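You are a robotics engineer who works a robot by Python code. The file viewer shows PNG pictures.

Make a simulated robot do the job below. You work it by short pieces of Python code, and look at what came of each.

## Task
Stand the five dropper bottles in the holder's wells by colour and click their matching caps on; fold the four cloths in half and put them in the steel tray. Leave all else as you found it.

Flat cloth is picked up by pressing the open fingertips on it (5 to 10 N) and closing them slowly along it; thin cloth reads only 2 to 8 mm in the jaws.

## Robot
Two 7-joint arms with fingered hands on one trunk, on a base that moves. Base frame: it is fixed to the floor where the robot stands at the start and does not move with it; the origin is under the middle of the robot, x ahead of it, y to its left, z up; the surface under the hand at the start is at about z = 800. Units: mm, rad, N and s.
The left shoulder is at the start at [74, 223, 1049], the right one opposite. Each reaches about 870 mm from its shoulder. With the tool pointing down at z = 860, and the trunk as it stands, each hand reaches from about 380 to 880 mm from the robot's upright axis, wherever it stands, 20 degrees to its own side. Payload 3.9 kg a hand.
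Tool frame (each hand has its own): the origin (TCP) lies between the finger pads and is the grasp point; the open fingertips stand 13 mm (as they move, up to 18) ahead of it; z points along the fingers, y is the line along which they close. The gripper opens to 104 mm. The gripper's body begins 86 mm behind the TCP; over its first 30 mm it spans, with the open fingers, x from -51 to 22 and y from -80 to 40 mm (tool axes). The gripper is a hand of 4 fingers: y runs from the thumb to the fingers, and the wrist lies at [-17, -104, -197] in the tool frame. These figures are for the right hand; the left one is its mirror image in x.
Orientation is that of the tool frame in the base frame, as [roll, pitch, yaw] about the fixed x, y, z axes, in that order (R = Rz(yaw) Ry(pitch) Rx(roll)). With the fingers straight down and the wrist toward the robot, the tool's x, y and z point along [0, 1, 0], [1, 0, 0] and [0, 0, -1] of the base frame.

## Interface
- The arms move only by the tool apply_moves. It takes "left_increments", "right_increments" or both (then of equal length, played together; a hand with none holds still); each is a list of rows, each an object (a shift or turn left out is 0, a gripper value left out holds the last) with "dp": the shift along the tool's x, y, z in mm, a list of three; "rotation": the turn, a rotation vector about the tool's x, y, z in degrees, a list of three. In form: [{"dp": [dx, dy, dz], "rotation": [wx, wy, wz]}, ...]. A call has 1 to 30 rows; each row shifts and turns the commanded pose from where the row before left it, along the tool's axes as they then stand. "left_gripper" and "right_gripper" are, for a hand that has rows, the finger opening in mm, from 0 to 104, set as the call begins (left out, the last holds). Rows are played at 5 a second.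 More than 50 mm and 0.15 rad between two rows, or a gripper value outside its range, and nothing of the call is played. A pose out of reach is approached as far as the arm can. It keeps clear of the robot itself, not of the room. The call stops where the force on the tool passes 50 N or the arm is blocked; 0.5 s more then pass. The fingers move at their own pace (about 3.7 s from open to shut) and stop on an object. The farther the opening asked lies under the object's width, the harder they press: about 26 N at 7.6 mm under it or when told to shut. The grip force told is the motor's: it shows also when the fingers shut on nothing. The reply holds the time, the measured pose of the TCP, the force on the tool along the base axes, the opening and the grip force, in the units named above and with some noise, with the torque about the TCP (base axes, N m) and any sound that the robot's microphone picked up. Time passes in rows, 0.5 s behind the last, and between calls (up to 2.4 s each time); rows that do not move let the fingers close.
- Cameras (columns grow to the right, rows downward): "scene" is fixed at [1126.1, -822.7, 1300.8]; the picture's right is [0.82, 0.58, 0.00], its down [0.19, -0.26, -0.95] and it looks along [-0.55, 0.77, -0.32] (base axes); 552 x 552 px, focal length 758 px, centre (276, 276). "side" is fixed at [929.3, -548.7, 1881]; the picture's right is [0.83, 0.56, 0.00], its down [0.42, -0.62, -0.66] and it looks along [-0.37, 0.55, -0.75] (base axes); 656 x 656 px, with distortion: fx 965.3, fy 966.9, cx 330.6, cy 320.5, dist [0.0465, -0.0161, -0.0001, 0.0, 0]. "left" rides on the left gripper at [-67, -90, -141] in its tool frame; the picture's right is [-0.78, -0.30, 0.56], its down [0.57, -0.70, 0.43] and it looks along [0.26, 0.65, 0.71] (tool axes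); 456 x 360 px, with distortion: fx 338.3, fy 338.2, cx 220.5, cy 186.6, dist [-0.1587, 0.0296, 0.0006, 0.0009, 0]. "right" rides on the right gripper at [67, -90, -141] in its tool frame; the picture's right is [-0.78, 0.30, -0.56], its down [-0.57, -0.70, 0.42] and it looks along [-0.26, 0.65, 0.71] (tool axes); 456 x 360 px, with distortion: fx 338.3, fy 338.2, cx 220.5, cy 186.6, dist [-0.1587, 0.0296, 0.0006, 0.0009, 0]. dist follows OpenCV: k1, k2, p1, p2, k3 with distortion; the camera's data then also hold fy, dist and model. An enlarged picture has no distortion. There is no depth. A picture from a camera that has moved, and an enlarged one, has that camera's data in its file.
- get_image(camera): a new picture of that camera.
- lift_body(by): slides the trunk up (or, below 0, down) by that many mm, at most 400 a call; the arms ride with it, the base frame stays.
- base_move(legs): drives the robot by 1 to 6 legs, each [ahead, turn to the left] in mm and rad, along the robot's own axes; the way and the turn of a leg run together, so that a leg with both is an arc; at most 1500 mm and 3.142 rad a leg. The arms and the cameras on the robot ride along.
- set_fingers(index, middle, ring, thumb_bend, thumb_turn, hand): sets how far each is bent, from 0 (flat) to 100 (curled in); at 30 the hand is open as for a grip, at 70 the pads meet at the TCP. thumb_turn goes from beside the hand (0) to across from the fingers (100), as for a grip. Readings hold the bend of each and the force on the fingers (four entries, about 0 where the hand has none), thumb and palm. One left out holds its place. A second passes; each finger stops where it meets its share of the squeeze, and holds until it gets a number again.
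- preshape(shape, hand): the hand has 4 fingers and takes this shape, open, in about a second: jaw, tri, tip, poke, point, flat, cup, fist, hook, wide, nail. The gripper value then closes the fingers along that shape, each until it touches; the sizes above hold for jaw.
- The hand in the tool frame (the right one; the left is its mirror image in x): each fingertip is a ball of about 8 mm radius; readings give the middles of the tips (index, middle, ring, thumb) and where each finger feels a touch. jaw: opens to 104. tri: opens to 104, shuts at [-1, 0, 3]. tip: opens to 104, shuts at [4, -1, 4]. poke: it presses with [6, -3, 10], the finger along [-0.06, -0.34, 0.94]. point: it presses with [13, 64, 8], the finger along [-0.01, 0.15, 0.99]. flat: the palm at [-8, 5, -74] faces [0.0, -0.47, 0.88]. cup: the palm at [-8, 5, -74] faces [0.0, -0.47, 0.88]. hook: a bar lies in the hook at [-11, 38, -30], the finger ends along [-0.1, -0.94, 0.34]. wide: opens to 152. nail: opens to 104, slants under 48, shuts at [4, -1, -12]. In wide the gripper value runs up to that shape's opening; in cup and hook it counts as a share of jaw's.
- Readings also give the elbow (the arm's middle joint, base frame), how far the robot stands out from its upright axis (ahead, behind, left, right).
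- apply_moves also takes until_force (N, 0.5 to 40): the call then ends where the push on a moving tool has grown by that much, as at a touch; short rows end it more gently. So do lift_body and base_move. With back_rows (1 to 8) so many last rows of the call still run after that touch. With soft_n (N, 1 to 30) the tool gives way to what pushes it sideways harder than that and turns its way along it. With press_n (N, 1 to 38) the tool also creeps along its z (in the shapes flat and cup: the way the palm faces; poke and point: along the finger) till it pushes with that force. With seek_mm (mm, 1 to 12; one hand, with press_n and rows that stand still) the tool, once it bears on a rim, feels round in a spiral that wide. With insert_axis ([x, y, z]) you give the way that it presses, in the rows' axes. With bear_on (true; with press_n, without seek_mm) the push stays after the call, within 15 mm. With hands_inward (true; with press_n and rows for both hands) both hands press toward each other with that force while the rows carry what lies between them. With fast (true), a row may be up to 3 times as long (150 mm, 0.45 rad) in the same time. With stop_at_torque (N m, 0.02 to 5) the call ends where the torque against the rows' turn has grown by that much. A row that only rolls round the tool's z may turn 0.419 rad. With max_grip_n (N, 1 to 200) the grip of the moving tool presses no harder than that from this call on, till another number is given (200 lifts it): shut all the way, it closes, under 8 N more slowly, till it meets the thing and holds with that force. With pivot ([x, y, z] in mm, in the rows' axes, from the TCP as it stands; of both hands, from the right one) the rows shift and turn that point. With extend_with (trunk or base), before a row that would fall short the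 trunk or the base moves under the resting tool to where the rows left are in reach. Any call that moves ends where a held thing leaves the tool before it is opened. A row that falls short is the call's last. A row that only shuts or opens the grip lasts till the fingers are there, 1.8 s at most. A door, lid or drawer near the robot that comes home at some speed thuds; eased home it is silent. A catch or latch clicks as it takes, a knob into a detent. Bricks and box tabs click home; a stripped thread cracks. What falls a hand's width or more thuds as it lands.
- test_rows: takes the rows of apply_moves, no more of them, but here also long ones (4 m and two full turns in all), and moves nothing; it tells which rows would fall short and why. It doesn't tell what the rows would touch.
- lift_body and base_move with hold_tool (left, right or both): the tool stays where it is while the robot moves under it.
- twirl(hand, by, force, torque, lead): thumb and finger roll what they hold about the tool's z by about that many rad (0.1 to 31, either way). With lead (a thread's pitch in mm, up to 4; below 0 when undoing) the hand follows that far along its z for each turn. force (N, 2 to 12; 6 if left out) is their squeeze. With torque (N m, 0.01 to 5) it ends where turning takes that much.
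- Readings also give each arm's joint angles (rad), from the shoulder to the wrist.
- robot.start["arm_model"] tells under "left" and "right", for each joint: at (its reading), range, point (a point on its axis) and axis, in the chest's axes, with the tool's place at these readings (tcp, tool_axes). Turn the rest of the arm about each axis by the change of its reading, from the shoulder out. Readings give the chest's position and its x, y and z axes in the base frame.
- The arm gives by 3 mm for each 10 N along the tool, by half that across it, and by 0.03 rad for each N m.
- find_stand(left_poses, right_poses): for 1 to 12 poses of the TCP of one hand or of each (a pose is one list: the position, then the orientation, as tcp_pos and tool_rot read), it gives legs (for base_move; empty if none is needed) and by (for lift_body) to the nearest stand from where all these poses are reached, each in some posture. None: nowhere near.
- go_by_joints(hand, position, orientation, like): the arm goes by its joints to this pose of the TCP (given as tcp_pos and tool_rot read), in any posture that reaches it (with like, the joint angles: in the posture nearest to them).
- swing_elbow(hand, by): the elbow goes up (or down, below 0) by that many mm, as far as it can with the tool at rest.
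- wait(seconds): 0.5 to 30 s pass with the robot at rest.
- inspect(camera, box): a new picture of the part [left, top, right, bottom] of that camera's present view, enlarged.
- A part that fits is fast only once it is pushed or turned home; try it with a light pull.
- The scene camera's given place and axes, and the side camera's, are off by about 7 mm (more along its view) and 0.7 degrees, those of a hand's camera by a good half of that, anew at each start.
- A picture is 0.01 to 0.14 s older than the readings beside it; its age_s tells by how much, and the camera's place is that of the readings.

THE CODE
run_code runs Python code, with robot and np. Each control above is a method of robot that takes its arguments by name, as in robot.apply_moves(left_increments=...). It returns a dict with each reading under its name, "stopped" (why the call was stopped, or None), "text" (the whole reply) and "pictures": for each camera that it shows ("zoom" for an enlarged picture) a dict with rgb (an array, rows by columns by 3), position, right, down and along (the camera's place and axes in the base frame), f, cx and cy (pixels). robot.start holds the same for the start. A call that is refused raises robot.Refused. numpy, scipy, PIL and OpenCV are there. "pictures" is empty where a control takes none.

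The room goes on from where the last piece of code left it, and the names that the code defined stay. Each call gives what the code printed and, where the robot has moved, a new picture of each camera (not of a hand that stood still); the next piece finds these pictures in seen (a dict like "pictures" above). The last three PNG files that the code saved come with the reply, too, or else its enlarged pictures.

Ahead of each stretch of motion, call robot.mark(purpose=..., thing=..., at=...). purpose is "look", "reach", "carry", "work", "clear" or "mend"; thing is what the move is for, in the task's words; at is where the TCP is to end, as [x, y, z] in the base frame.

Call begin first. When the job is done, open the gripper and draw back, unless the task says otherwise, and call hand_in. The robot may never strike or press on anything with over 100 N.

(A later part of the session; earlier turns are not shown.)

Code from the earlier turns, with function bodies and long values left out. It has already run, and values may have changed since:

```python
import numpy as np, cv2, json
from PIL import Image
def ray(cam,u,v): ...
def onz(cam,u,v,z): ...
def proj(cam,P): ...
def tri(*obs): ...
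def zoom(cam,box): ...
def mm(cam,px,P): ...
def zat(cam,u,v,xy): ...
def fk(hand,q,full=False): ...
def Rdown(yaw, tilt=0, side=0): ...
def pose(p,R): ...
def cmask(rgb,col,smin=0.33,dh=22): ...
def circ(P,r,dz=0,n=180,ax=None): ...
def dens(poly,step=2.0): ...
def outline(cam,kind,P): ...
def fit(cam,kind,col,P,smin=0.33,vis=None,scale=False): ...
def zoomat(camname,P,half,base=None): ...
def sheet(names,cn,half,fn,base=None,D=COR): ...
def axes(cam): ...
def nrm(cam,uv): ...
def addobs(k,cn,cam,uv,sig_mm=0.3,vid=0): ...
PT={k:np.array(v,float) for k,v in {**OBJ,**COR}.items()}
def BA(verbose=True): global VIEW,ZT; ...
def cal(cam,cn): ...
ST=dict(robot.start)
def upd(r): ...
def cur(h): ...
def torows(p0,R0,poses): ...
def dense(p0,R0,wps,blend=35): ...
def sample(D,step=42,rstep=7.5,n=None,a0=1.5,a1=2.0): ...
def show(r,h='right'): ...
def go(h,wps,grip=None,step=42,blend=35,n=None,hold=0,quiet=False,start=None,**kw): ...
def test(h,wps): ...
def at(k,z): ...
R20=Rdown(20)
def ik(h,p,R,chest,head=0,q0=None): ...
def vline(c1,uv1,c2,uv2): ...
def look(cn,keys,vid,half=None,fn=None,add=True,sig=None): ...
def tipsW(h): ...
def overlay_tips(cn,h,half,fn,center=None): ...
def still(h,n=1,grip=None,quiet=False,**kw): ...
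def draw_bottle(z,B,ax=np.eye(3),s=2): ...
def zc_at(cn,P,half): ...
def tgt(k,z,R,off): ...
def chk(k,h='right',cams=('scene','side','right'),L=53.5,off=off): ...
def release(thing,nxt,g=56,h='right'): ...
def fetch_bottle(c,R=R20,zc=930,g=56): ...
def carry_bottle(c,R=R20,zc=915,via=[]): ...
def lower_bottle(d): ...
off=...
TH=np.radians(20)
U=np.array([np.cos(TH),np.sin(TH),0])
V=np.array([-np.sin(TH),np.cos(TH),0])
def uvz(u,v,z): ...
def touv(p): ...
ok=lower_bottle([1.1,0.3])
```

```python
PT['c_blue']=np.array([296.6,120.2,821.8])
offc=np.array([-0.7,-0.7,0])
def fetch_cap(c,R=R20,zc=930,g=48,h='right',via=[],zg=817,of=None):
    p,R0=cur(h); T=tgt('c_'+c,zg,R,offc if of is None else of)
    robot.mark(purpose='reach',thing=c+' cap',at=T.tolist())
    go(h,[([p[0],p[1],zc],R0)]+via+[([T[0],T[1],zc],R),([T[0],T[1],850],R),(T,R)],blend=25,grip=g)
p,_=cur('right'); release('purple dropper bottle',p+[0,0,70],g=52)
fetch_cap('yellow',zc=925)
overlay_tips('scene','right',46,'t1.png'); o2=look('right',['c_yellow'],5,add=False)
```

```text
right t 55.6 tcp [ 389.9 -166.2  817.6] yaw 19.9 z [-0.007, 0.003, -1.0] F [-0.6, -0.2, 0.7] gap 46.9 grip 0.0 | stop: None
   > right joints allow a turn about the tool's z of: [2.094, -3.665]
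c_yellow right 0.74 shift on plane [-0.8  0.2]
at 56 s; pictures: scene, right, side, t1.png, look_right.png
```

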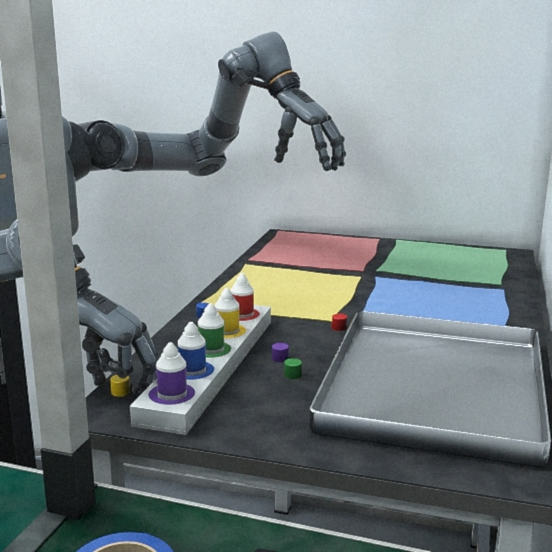

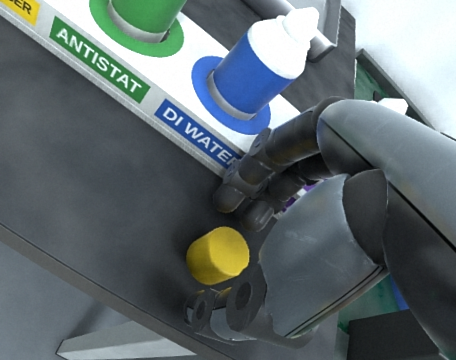

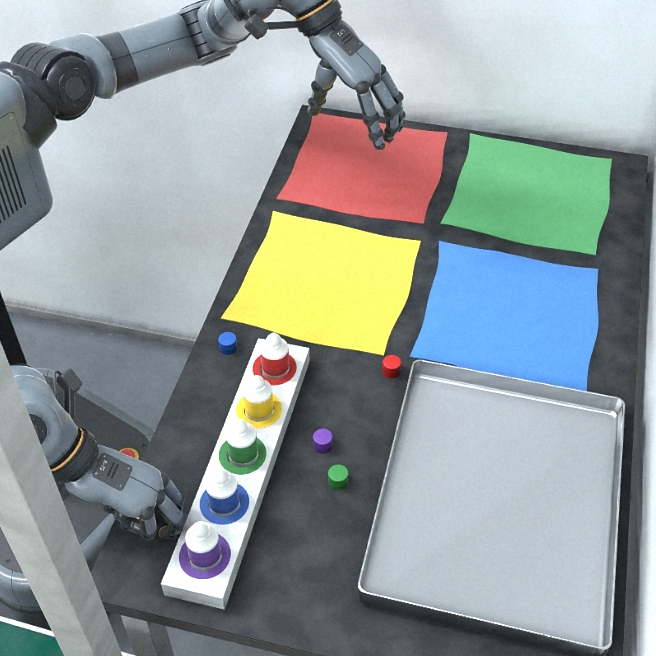

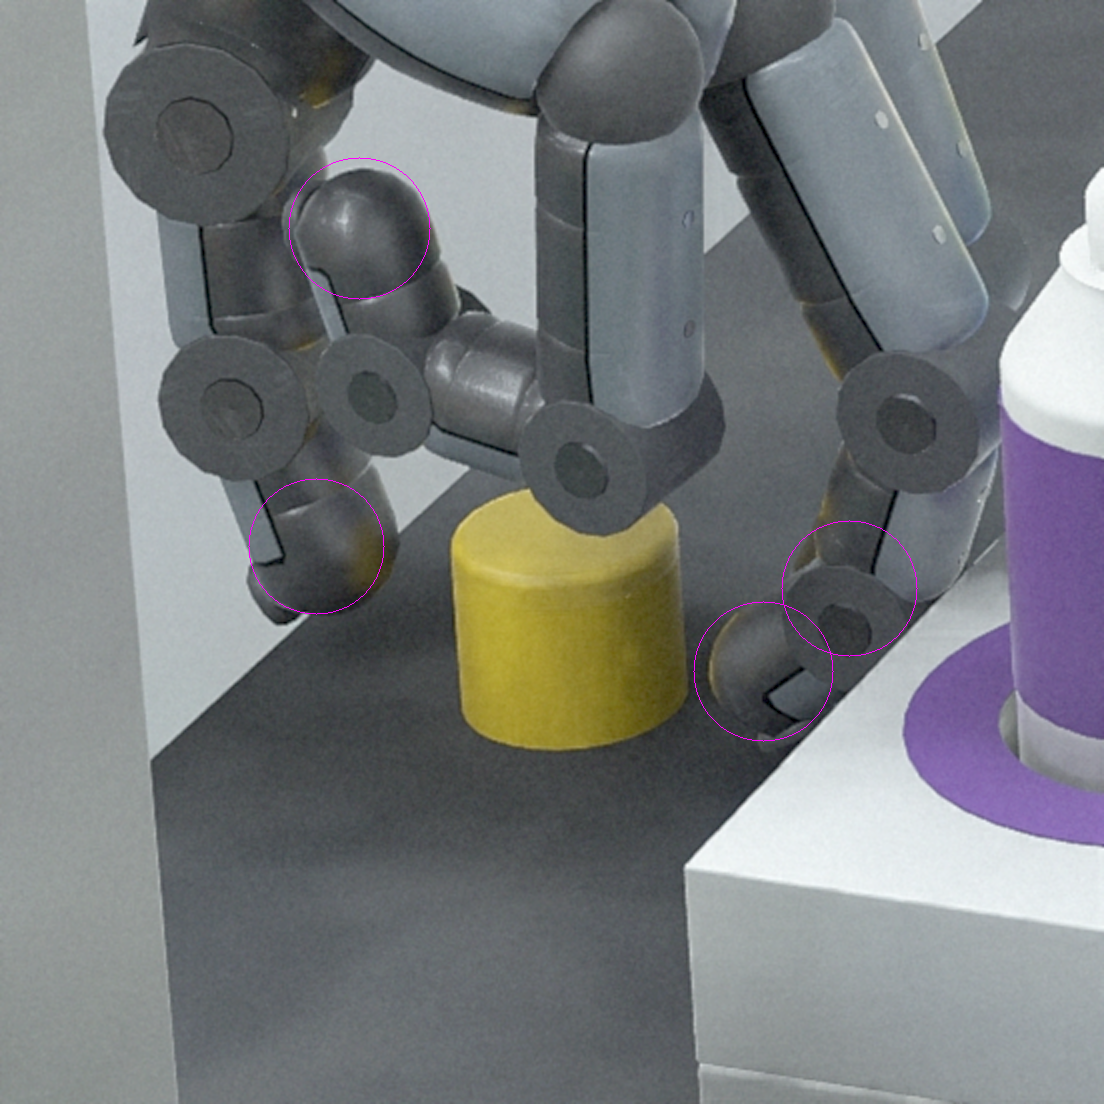

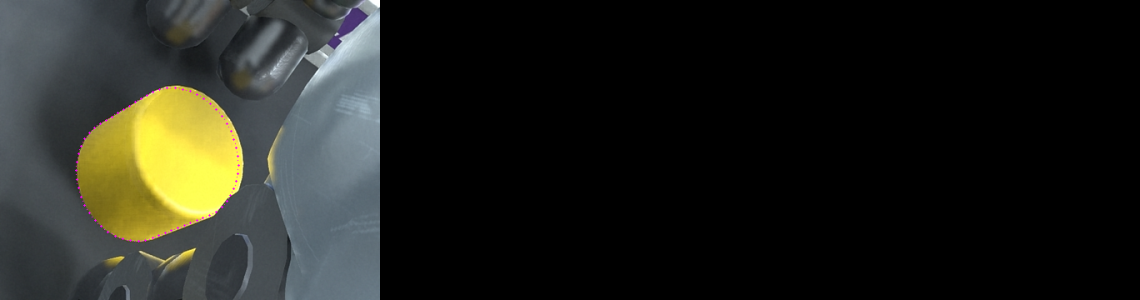

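```python
COLS=('red','yellow','green','blue','purple')
ts=[]
for cn,half in (('side',55),('scene',46)):
    row=[]
    for c in COLS:
        B=at('w_'+c,806.3); z=zc_at(cn,B+[0,0,70],half); v=draw_bottle(z,B,s=1)
        cc=proj(z,B+[0,0,75])[0].astype(int); v=v[max(0,cc[1]-110):cc[1]+110,max(0,cc[0]-110):cc[0]+110]
        row.append(cv2.resize(v,(330,330),interpolation=cv2.INTER_CUBIC))
    ts.append(np.hstack(row))
Image.fromarray(np.vstack(ts)).save('t1.png')
r=still('right',1,grip=0,max_grip_n=26); print(ST['right_fingertips'],ST['right_finger forces'])
```

```text
right t 57.7 tcp [ 389.9 -166.1  817.5] yaw 19.9 z [-0.007, 0.003, -1.0] F [0.1, 0.2, 0.2] gap 16.4 grip 26.1 | stop: None
   > right joints allow a turn about the tool's z of: [2.094, -3.665]
[[7.7, 16.8, 5.0], [-11.5, 15.1, 4.1], [-29.6, -7.3, -59.0], [1.0, -15.3, 2.1]] [12.9, 12.4, 0.0, 0.0, 23.0, 0.0]
at 58 s; pictures: scene, right, side, t1.png
```

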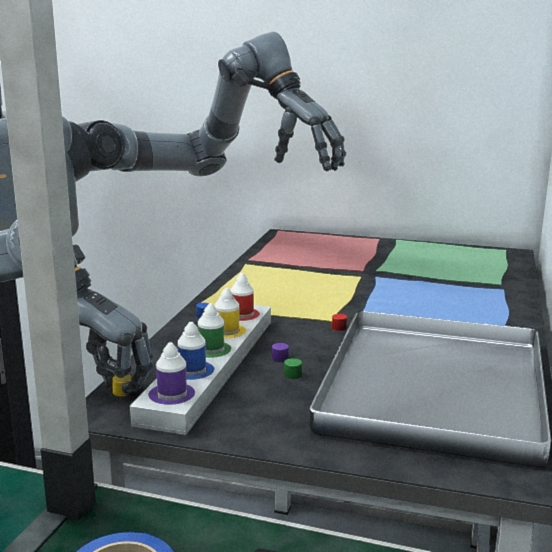

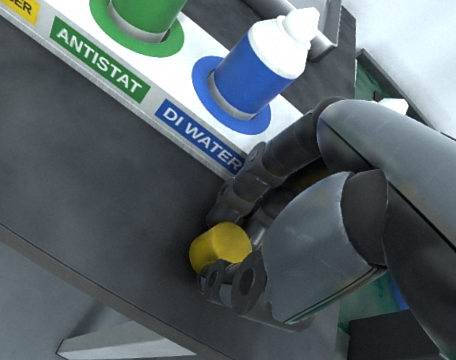

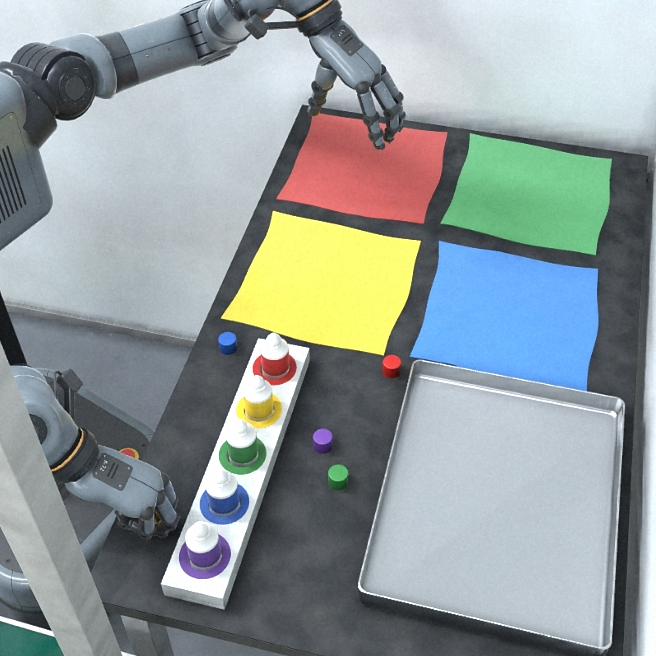

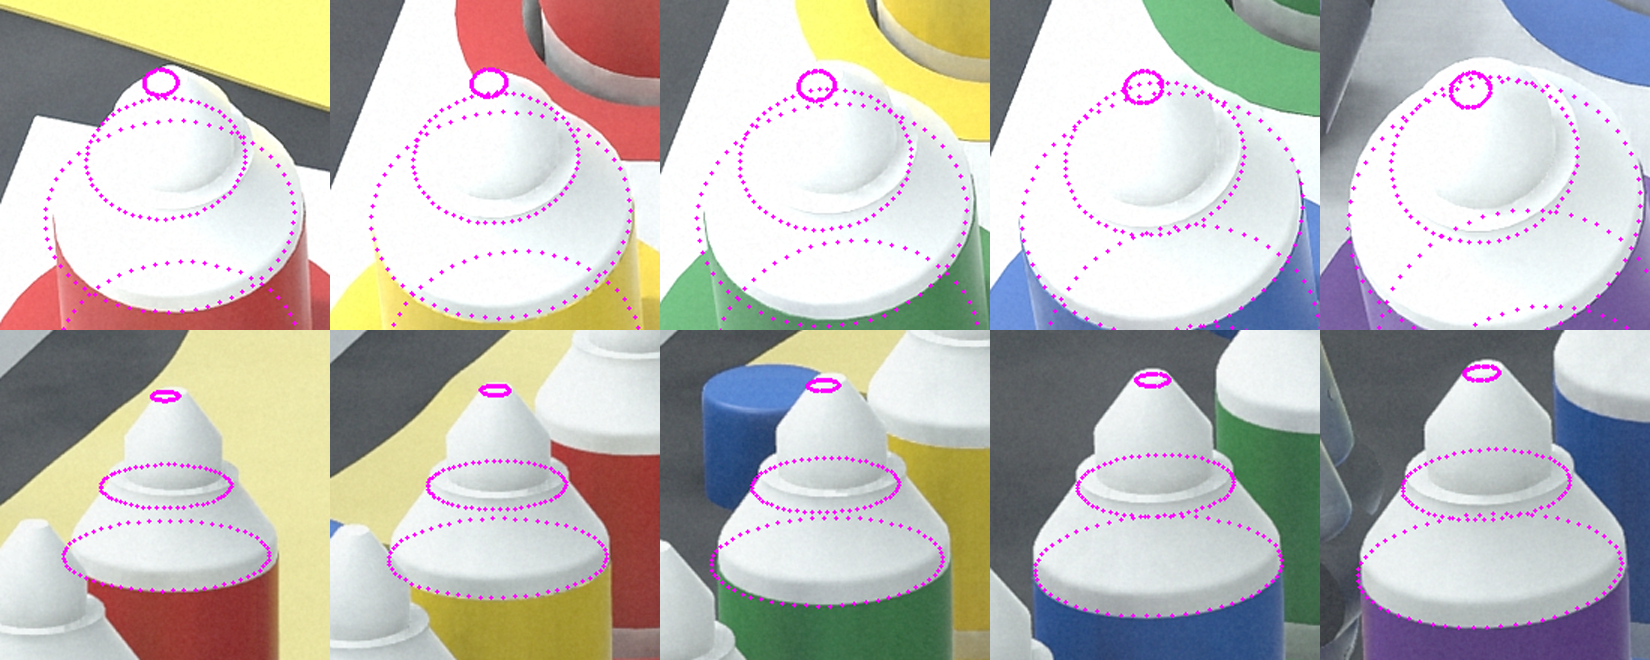

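```python
CR=np.array([0.82,0.57,0]);CA=np.array([-0.57,0.82,0])
for c,(a,b) in dict(red=(1.3,0.2),yellow=(0.3,0),green=(1.0,0.8),blue=(0,0),purple=(0.4,0.2)).items(): PT['n_'+c]=at('w_'+c,902)+a*CR+b*CA
def carry_cap(c,R=R20,zc=938,h='right',of=None,via=[]):
    p,R0=cur(h); T=tgt('n_'+c,922,R,offc if of is None else of)
    robot.mark(purpose='carry',thing=c+' cap',at=[T[0],T[1],903.])
    go(h,[([p[0],p[1],zc],R0)]+via+[([T[0],T[1],zc],R),(T,R)],blend=25)
def chkcap(c,h='right',cams=('scene','side','right'),of=None):
    p,R=cur(h); of=offc if of is None else of; B=p+R@np.array([of[0],of[1],17]); ims=[]
    for cn in cams:
        z=zc_at(cn,B+[0,0,-3],{'scene':46,'side':55}.get(cn,55)); s=2
        v=cv2.resize(z['rgb'],None,fx=s,fy=s,interpolation=cv2.INTER_CUBIC); v=(255*(v/255.)**0.75).astype(np.uint8)
        for pts,col in ((circ(B,13,0,50),(255,0,255)),(circ(B,13,21,50),(255,0,255)),(circ(PT['n_'+c],12,-17,50),(0,255,255)),(circ(PT['n_'+c],2.5,0,14),(0,255,255))):
            for q in proj(z,pts):
                cc=(q+0.5)*s-0.5; cv2.circle(v,(int(round(cc[0])),int(round(cc[1]))),1,col,-1)
        cc=(proj(z,B+[0,0,-3])[0]*s).astype(int); y0=int(np.clip(cc[1]-330,0,v.shape[0]-660)); x0=int(np.clip(cc[0]-280,0,v.shape[1]-560))
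        ims.append(v[y0:y0+660,x0:x0+560])
    Image.fromarray(np.hstack(ims)).save('t_cap.png'); print('cap',B,'nozzle',PT['n_'+c])
offc=np.array([-1.0,0.5,0])
carry_cap('yellow'); chkcap('yellow')
```

```text
right t 60.2 tcp [413.   41.4 922.1] yaw 20.4 z [0.003, 0.001, -1.0] F [-0.1, 0.1, -0.3] gap 16.4 grip 25.9 | stop: None
   > right joints allow a turn about the tool's z of: [2.269, -2.443]
cap [413.9  40.7 905.1] nozzle [415.1  40.6 902. ]
at 60 s; pictures: scene, right, side, t_cap.png
```

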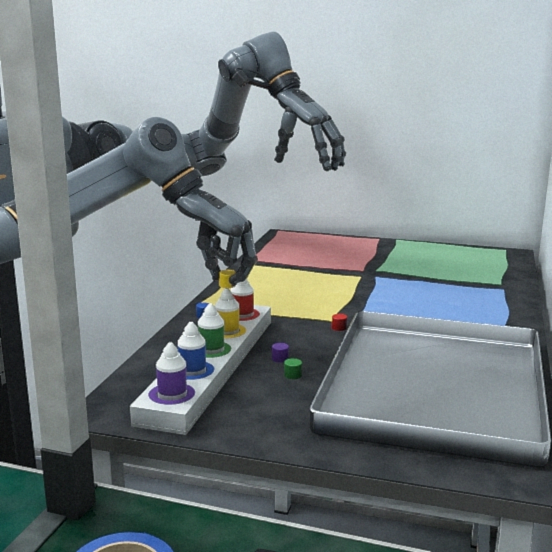

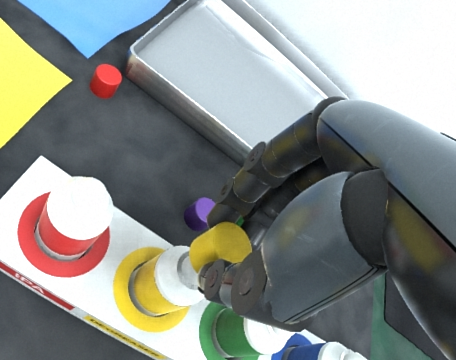

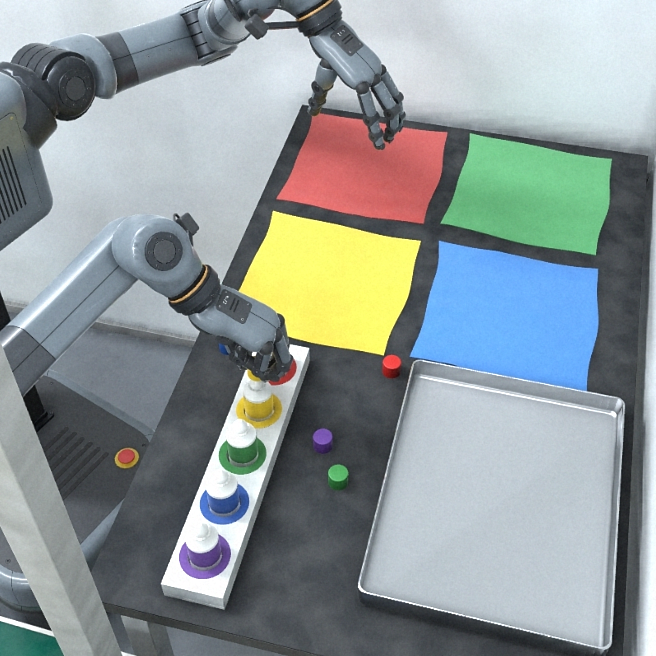

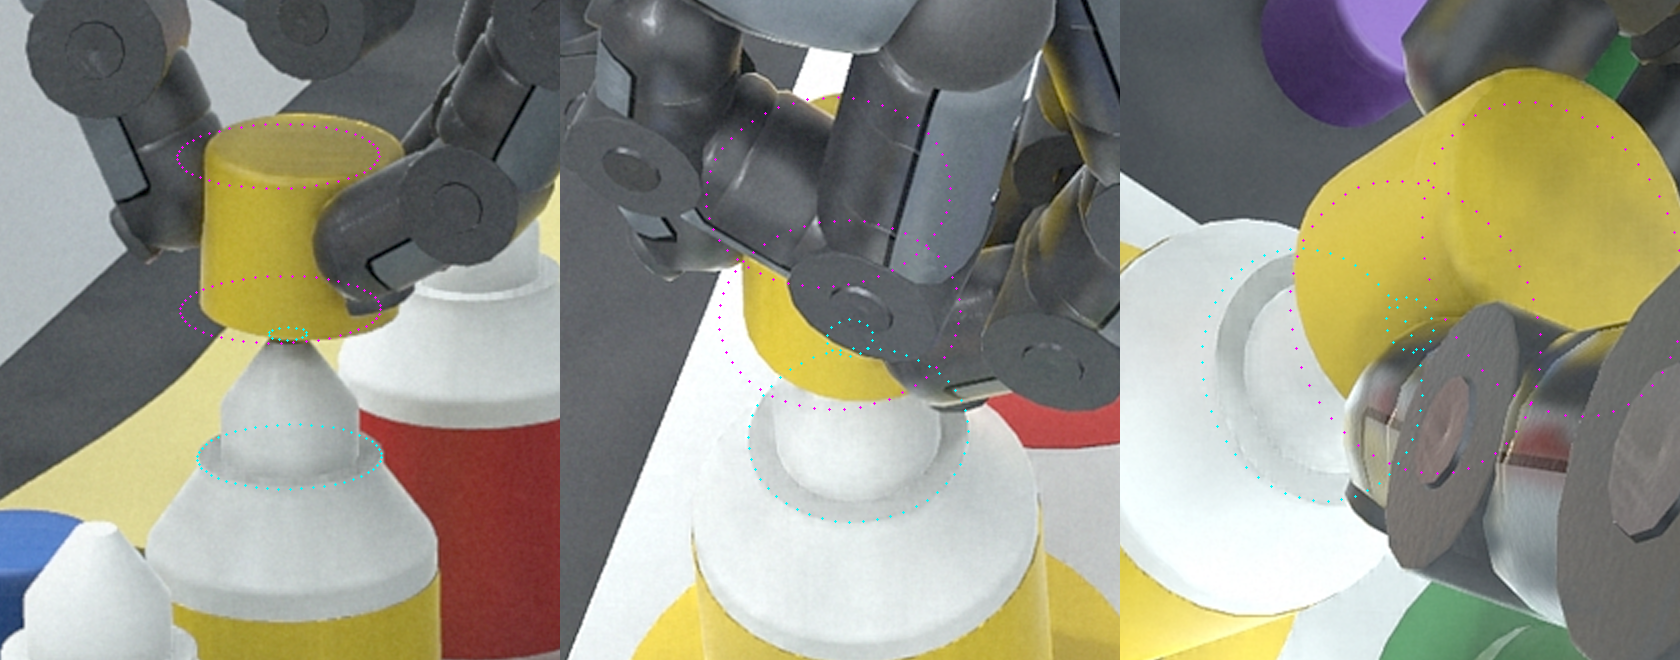

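```python
robot.mark(purpose='work',thing='yellow cap',at=[412.5,39.3,902.])
p,_=cur('right'); q=p+[-0.5,-2.1,0]
r=go('right',[([q[0],q[1],917],R20),([q[0],q[1],890],R20)],step=3.5,blend=2,until_force=25)
print(ST['right_fingertips'],ST['right_finger forces'],ST['right_wrist_torque'])
offc=np.array([-0.5,2.8,0]); chkcap('yellow')
```

```text
right t 62.8 tcp [412.8  39.5 902. ] yaw 19.8 z [0.015, 0.003, -1.0] F [-0.2, -1.5, 18.5] gap 16.8 grip 26.1 | stop: None
   > right joints allow a turn about the tool's z of: [2.443, -2.443]
[[8.4, 17.3, 2.9], [-11.1, 15.6, 3.2], [-30.0, -3.9, -63.5], [1.0, -15.3, 2.1]] [15.0, 16.9, 0.1, 0.0, 27.3, 0.1] [-0.06, -0.1, -0.04]
cap [415.9  40.  885. ] nozzle [415.1  40.6 902. ]
at 63 s; pictures: scene, right, side, t_cap.png
```

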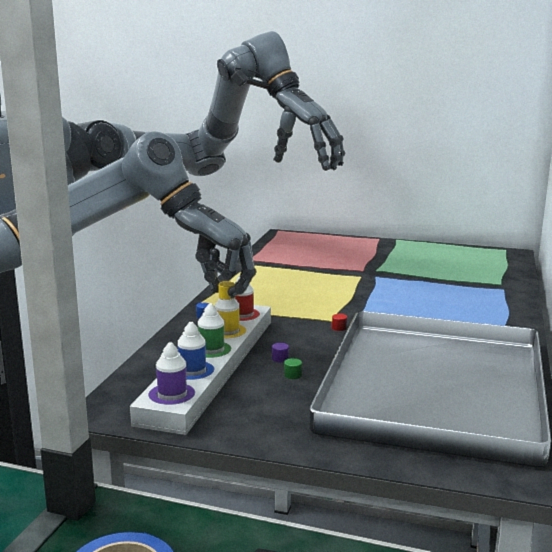

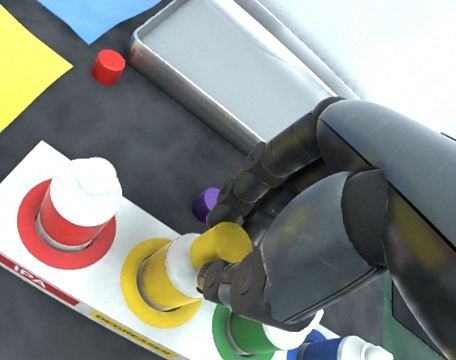

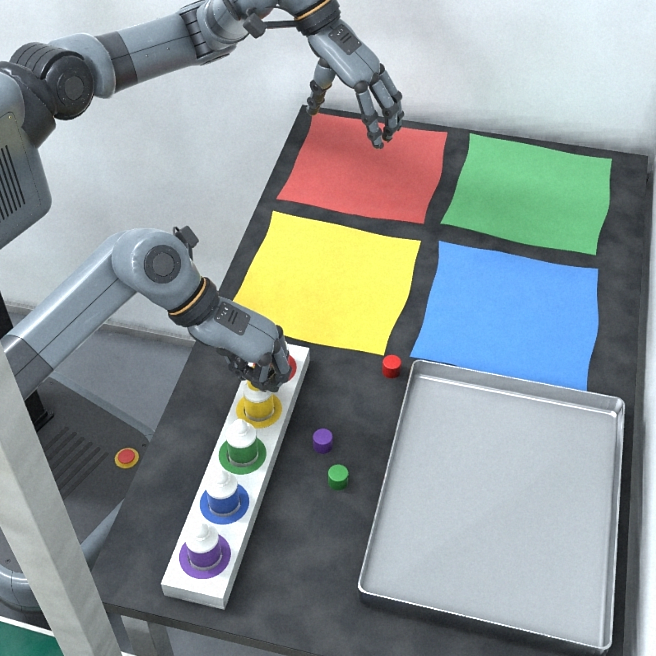

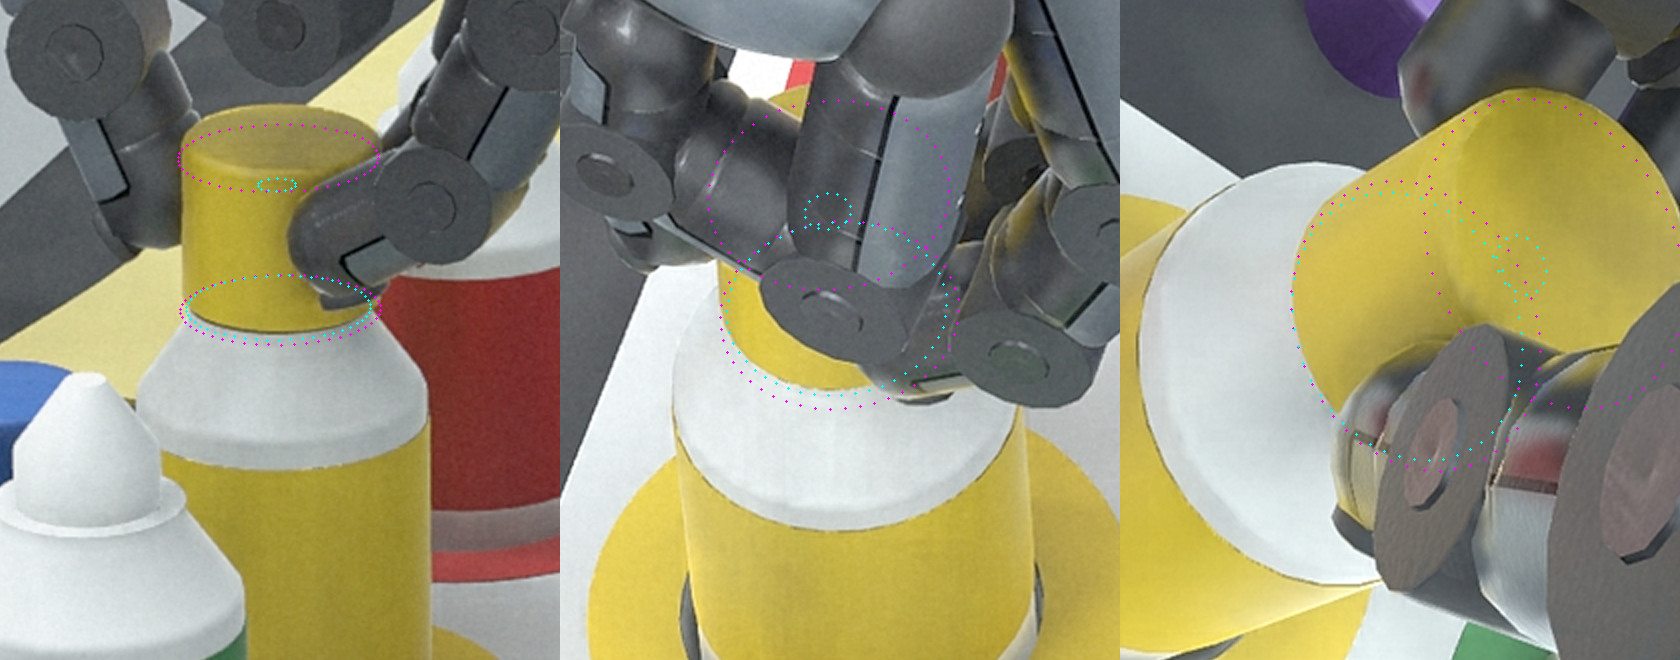

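```python
print([k for k in r.keys() if not k.startswith(('left','right'))]); print(r['text'][-400:])
r=still('right',6,press_n=30)
print(r['text'][-500:]); print(ST['right_fingertips'],ST['right_finger forces'])
chkcap('yellow')
```

```text
['stopped', 'text', 'clock', 'trunk travel left (down, up)', 'robot x, y, heading', 'stands out', 'chest position', 'chest axes', 'pictures']
33, 0.63, -0.951, 1.934, 0.784, -1.492, 1.014]
right_elbow: [188.9, -317.8, 981.0]
right joints allow a turn about the tool's z of: [2.443, -2.443]
trunk travel left (down, up): [-502.0, 438.0]
robot x, y, heading: [-161.8, 0.1, 0.001]
stands out: [640.0, 240.0, 580.0, 380.0]
chest position: [-163.1, -0.3, 1048.1]
chest axes: [[1.0, -0.0007, 0.0021], [0.0007, 1.0, 0.0003], [-0.0021, -0.0003, 1.0]]
right t 64.2 tcp [412.6  39.9 900.5] yaw 19.8 z [0.027, 0.007, -1.0] F [0.0, -1.4, 29.4] gap 16.8 grip 26.1 | stop: None
   > right joints allow a turn about the tool's z of: [2.443, -2.443]
   > heard: snap
h: [[5.3, 12.7, 2.8], [-7.3, 11.7, 6.8], -, [-1.3, -10.3, 2.4]]
right_joint angles: [1.126, 0.63, -0.955, 1.937, 0.766, -1.484, 1.018]
right_elbow: [189.0, -319.1, 978.8]
right joints allow a turn about the tool's z of: [2.443, -2.443]
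trunk travel left (down, up): [-502.0, 438.0]
robot x, y, heading: [-161.8, 0.1, 0.001]
stands out: [630.0, 240.0, 580.0, 390.0]
chest position: [-164.3, -0.4, 1048.0]
chest axes: [[1.0, -0.0004, 0.0035], [0.0004, 1.0, 0.0004], [-0.0035, -0.0004, 1.0]]
heard: snap
[[8.1, 15.1, 4.0], [-11.1, 15.6, 3.2], [-30.0, -3.9, -63.5], [-0.3, -15.8, 2.3]] [15.6, 19.0, 0.0, 0.0, 28.5, 0.0]
cap [415.9  40.5 883.6] nozzle [415.1  40.6 902. ]
at 64 s; pictures: scene, side, t_cap.png
```

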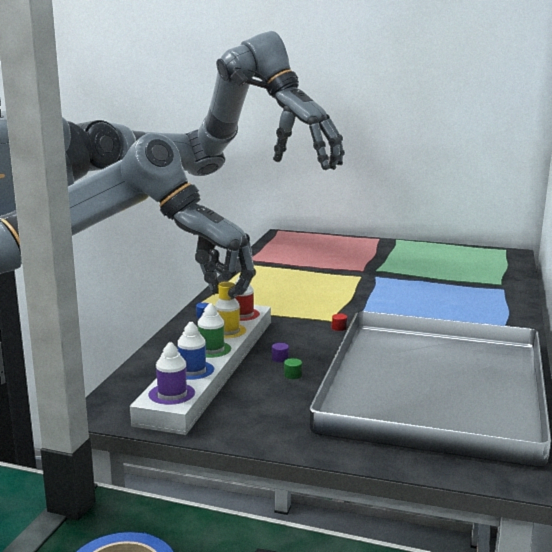

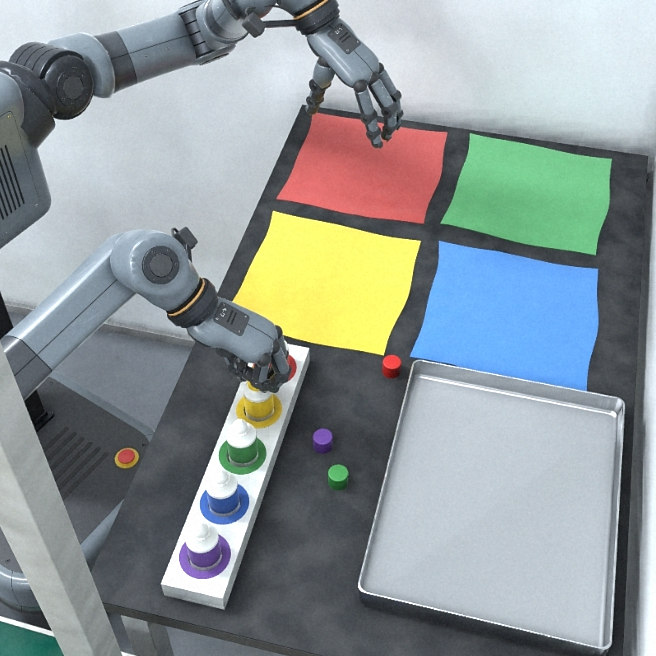

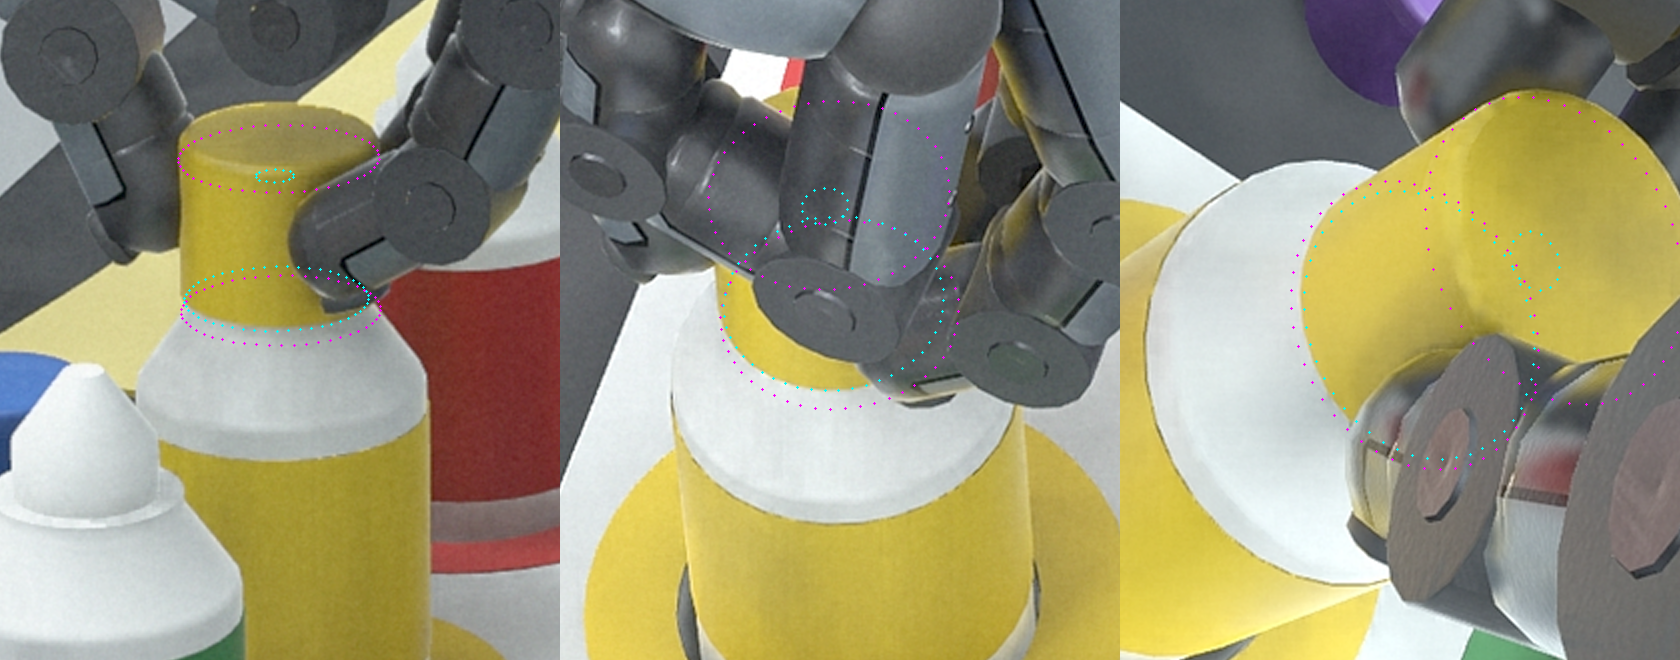

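```python
g=robot.get_image(camera='scene'); print(g['text'][:900])
```

```text
taken
at 64 s; pictures: none, as the robot has not moved
```

```python
import re,ast
def cmdpos(h):
    t=robot.test_rows(**{h+'_increments':[{'dp':[0,0,0]}]})['text']
    T=np.array(ast.literal_eval(re.search(r'\(base frame\): (\[\[.*?\]\])',t).group(1)))
    return cur(h)[0]+(T-tipsW(h)).mean(0)
print(cmdpos('right'),cur('right')[0])
```

```text
[413.   39.3 881.2] [412.6  39.9 900.5]
at 64 s; pictures: scene, side
```

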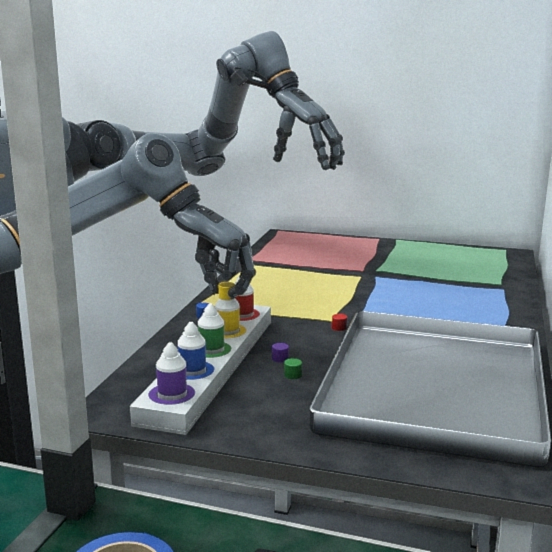

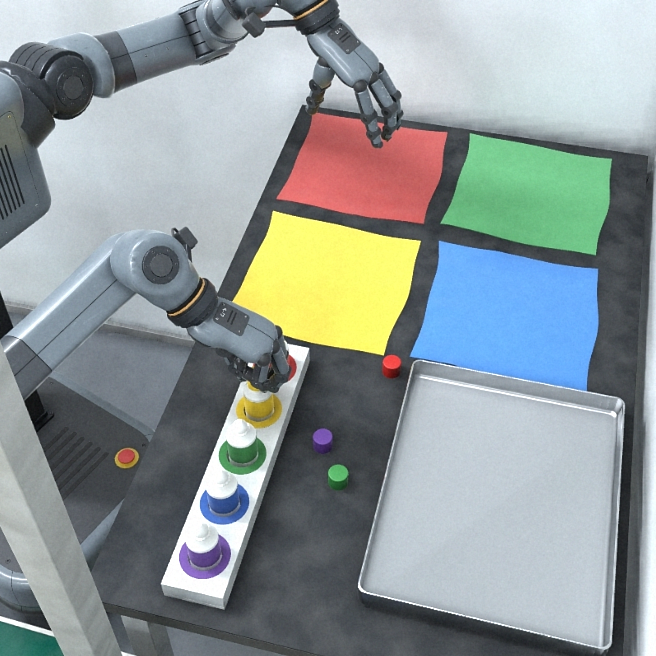

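```python
def zrows(h,dzs,grip=None,quiet=False,**kw):
    a={h+'_increments':[{'dp':[0,0,float(d)]} for d in dzs]}
    if grip is not None: a[h+'_gripper']=grip
    r=upd(robot.apply_moves(**a,**kw))
    if not quiet: show(r,h)
    return r
robot.mark(purpose='work',thing='yellow cap',at=[413,39.5,905.])
r=zrows('right',[-10,-9,-5])
B=at('n_yellow',806.3); Image.fromarray(draw_bottle(zc_at('scene',B+[0,0,60],46),B)).save('t1.png')
```

```text
right t 65.3 tcp [412.1  39.9 904.6] yaw 19.9 z [0.002, -0.001, -1.0] F [1.2, 0.4, -1.0] gap 15.7 grip 25.7 | stop: None
   > right joints allow a turn about the tool's z of: [2.443, -2.443]
at 65 s; pictures: scene, right, left, side, t1.png
```

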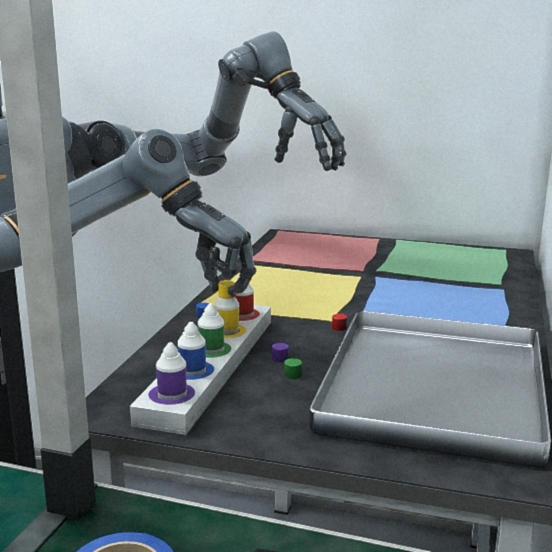

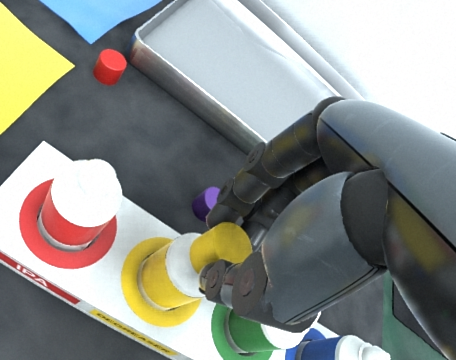

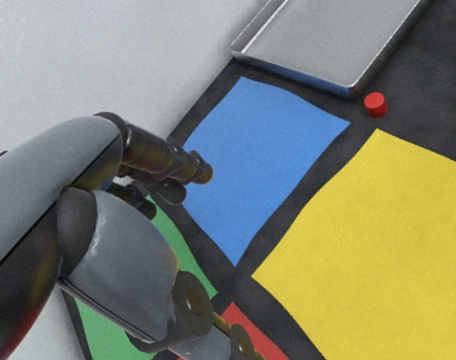

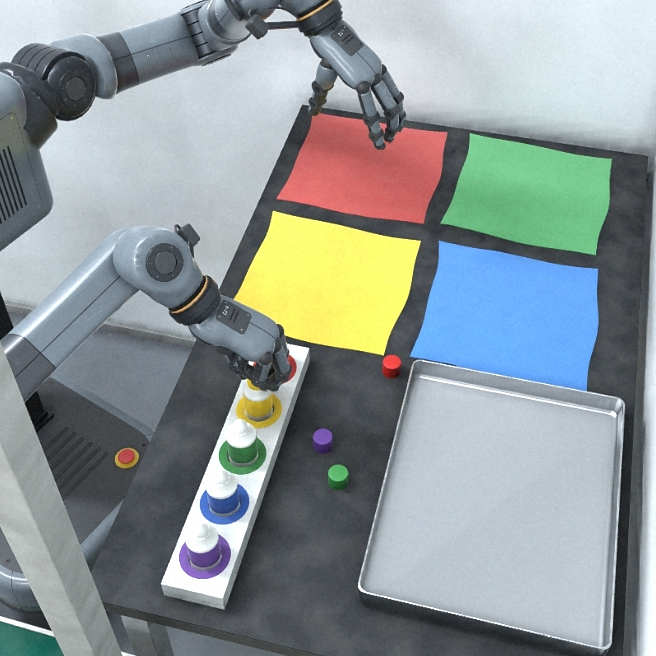

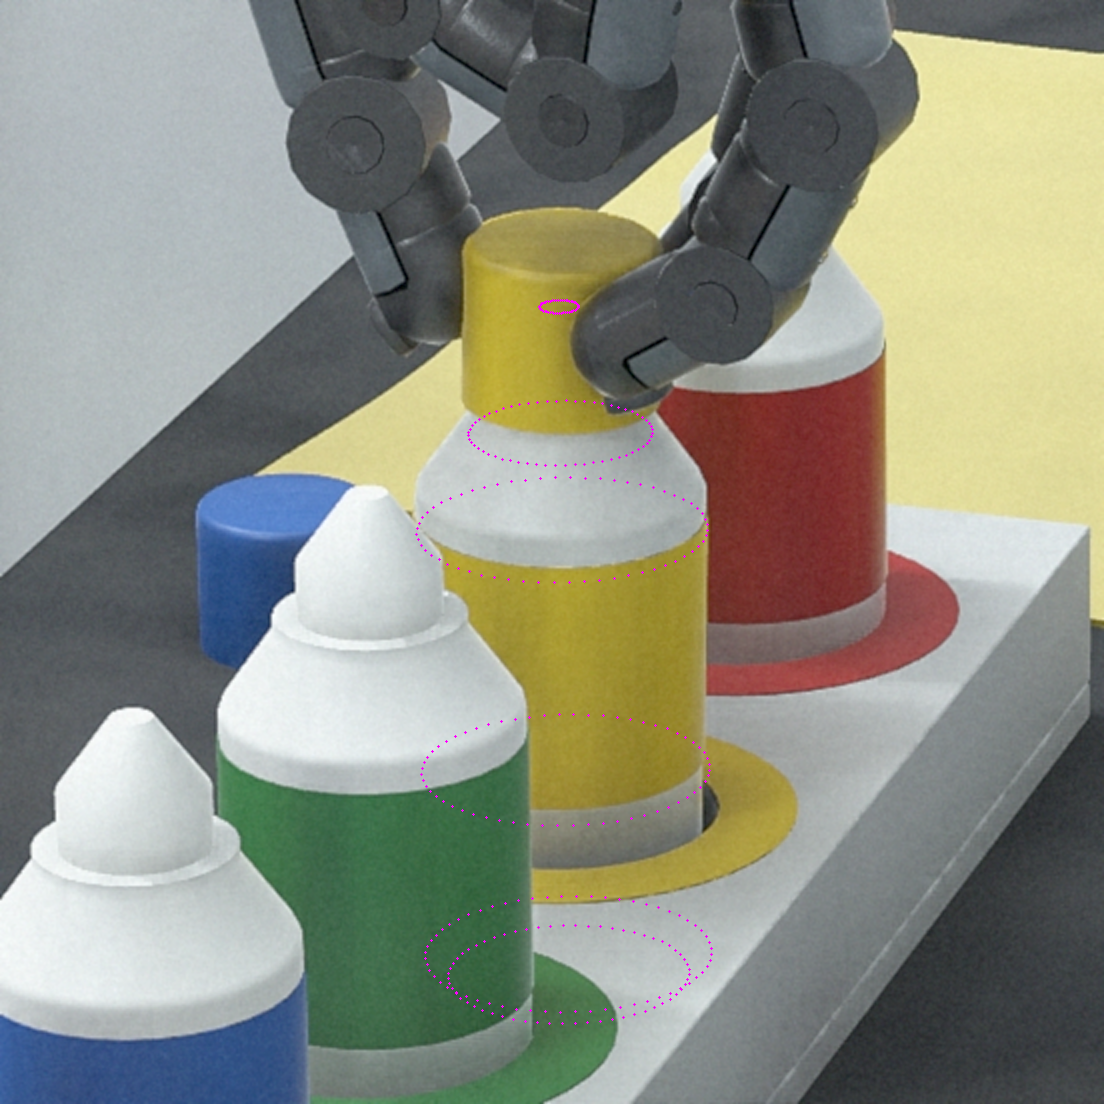

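```python
p,_=cur('right'); robot.mark(purpose='clear',thing='yellow cap',at=(p+[0,0,35]).tolist())
zrows('right',[3],quiet=True)
still('right',1,grip=44,quiet=True)
offg=np.array([-0.7,1.5,0]); offc=np.array([-0.5,2.3,0])
fetch_cap('purple',R=Rdown(33),zc=935,g=44,of=offg)
r=still('right',1,grip=0,max_grip_n=26); print(ST['right_fingertips'],ST['right_finger forces'])
if 12<ST['right_finger_gap']<22:
    carry_cap('purple',via=[(uvz(470,-290,938),R20)]); chkcap('purple')
```

```text
right t 69.4 tcp [505.6  56.9 816. ] yaw 33.1 z [-0.001, -0.001, -1.0] F [0.3, 0.0, -0.1] gap 43.4 grip 0.1 | stop: None
   > right joints allow a turn about the tool's z of: [1.745, -1.047]
right t 71.3 tcp [505.6  57.  816.3] yaw 33.1 z [0.0, 0.0, -1.0] F [0.2, 0.3, 0.2] gap 15.0 grip 21.0 | stop: None
   > right joints allow a turn about the tool's z of: [1.745, -1.047]
[[8.2, 14.8, 4.1], [-10.3, 16.2, 3.4], [-30.2, -7.6, -58.7], [-0.1, -16.8, 2.7]] [9.8, 10.0, 0.0, 0.1, 18.8, 0.0]
right t 74.1 tcp [ 487.8 -168.4  921.8] yaw 19.9 z [-0.005, -0.002, -1.0] F [0.1, 0.2, 0.1] gap 14.3 grip 25.7 | stop: None
   > right joints allow a turn about the tool's z of: [2.618, -1.92]
cap [ 490.  -168.1  904.8] nozzle [ 491.  -167.4  902. ]
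at 74 s; pictures: scene, right, side, t_cap.png
```

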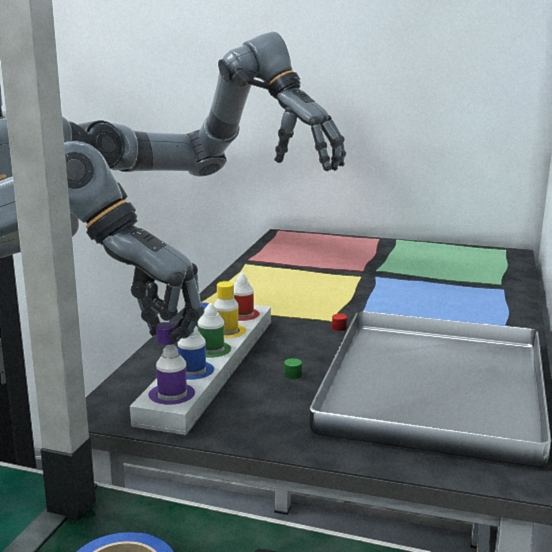

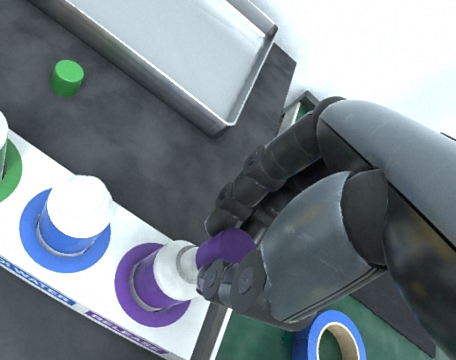

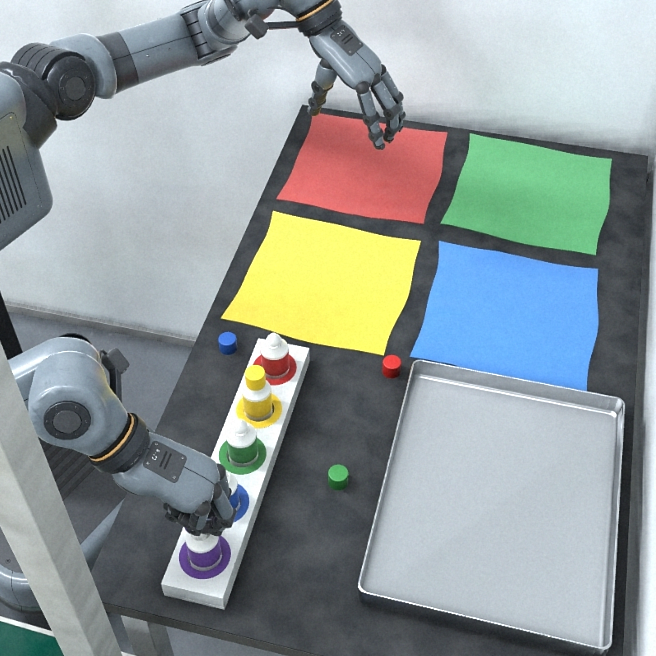

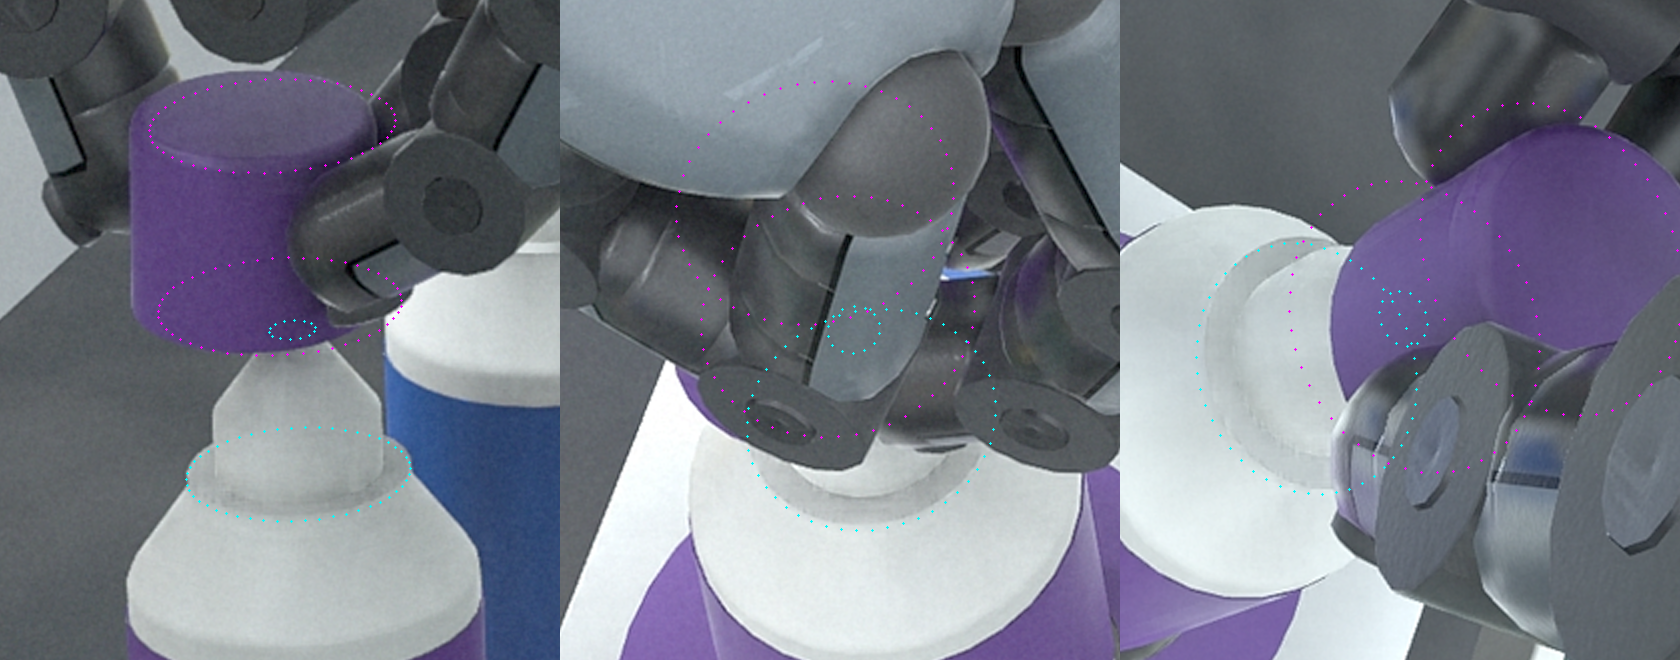

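```python
def capfit(c,h='right',L=16.0,cams=('scene','right'),guess=(-1.5,0.5)):
    p,R=cur(h); top=p+R@np.array([guess[0],guess[1],L-22.0]); obs=[];ims=[]
    for cn in cams:
        z=zc_at(cn,top+[0,0,-12],{'scene':46,'side':55}.get(cn,55)); f=fit(z,'cap',c,top,smin=0.3)
        v=(255*(z['rgb']/255.)**0.75).astype(np.uint8)
        if f:
            o=outline(z,'cap',top)+f['uv']-proj(z,top)[0]
            for q in o[::3]: cv2.circle(v,(int(round(q[0])),int(round(q[1]))),0,(255,255,255),-1)
            obs.append((z,*f['uv'])); print(cn,f['inl'],end='; ')
        for q in proj(z,circ(PT['n_'+c],12,-17,50)): cv2.circle(v,(int(round(q[0])),int(round(q[1]))),0,(0,255,255),-1)
        cc=proj(z,top+[0,0,-18])[0].astype(int); y0=int(np.clip(cc[1]-160,0,v.shape[0]-320)); x0=int(np.clip(cc[0]-160,0,v.shape[1]-320))
        ims.append(cv2.resize(v[y0:y0+320,x0:x0+320],None,fx=2,fy=2,interpolation=cv2.INTER_CUBIC))
    Image.fromarray(np.hstack(ims)).save('t_cap.png')
    P,e=tri(*obs); print('top',P,e,'in tool',R.T@(P-p),'correction',(PT['n_'+c]-P)[:2]); return (PT['n_'+c]-P)[:2]
d=capfit('purple')
```

```text
scene 0.53; right 0.5; top [ 490.7 -171.7  927.7] [0.6, 0.6] in tool [-4.1  1.6 -6. ] correction [0.3 4.4]
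at 74 s; pictures: t_cap.png
```

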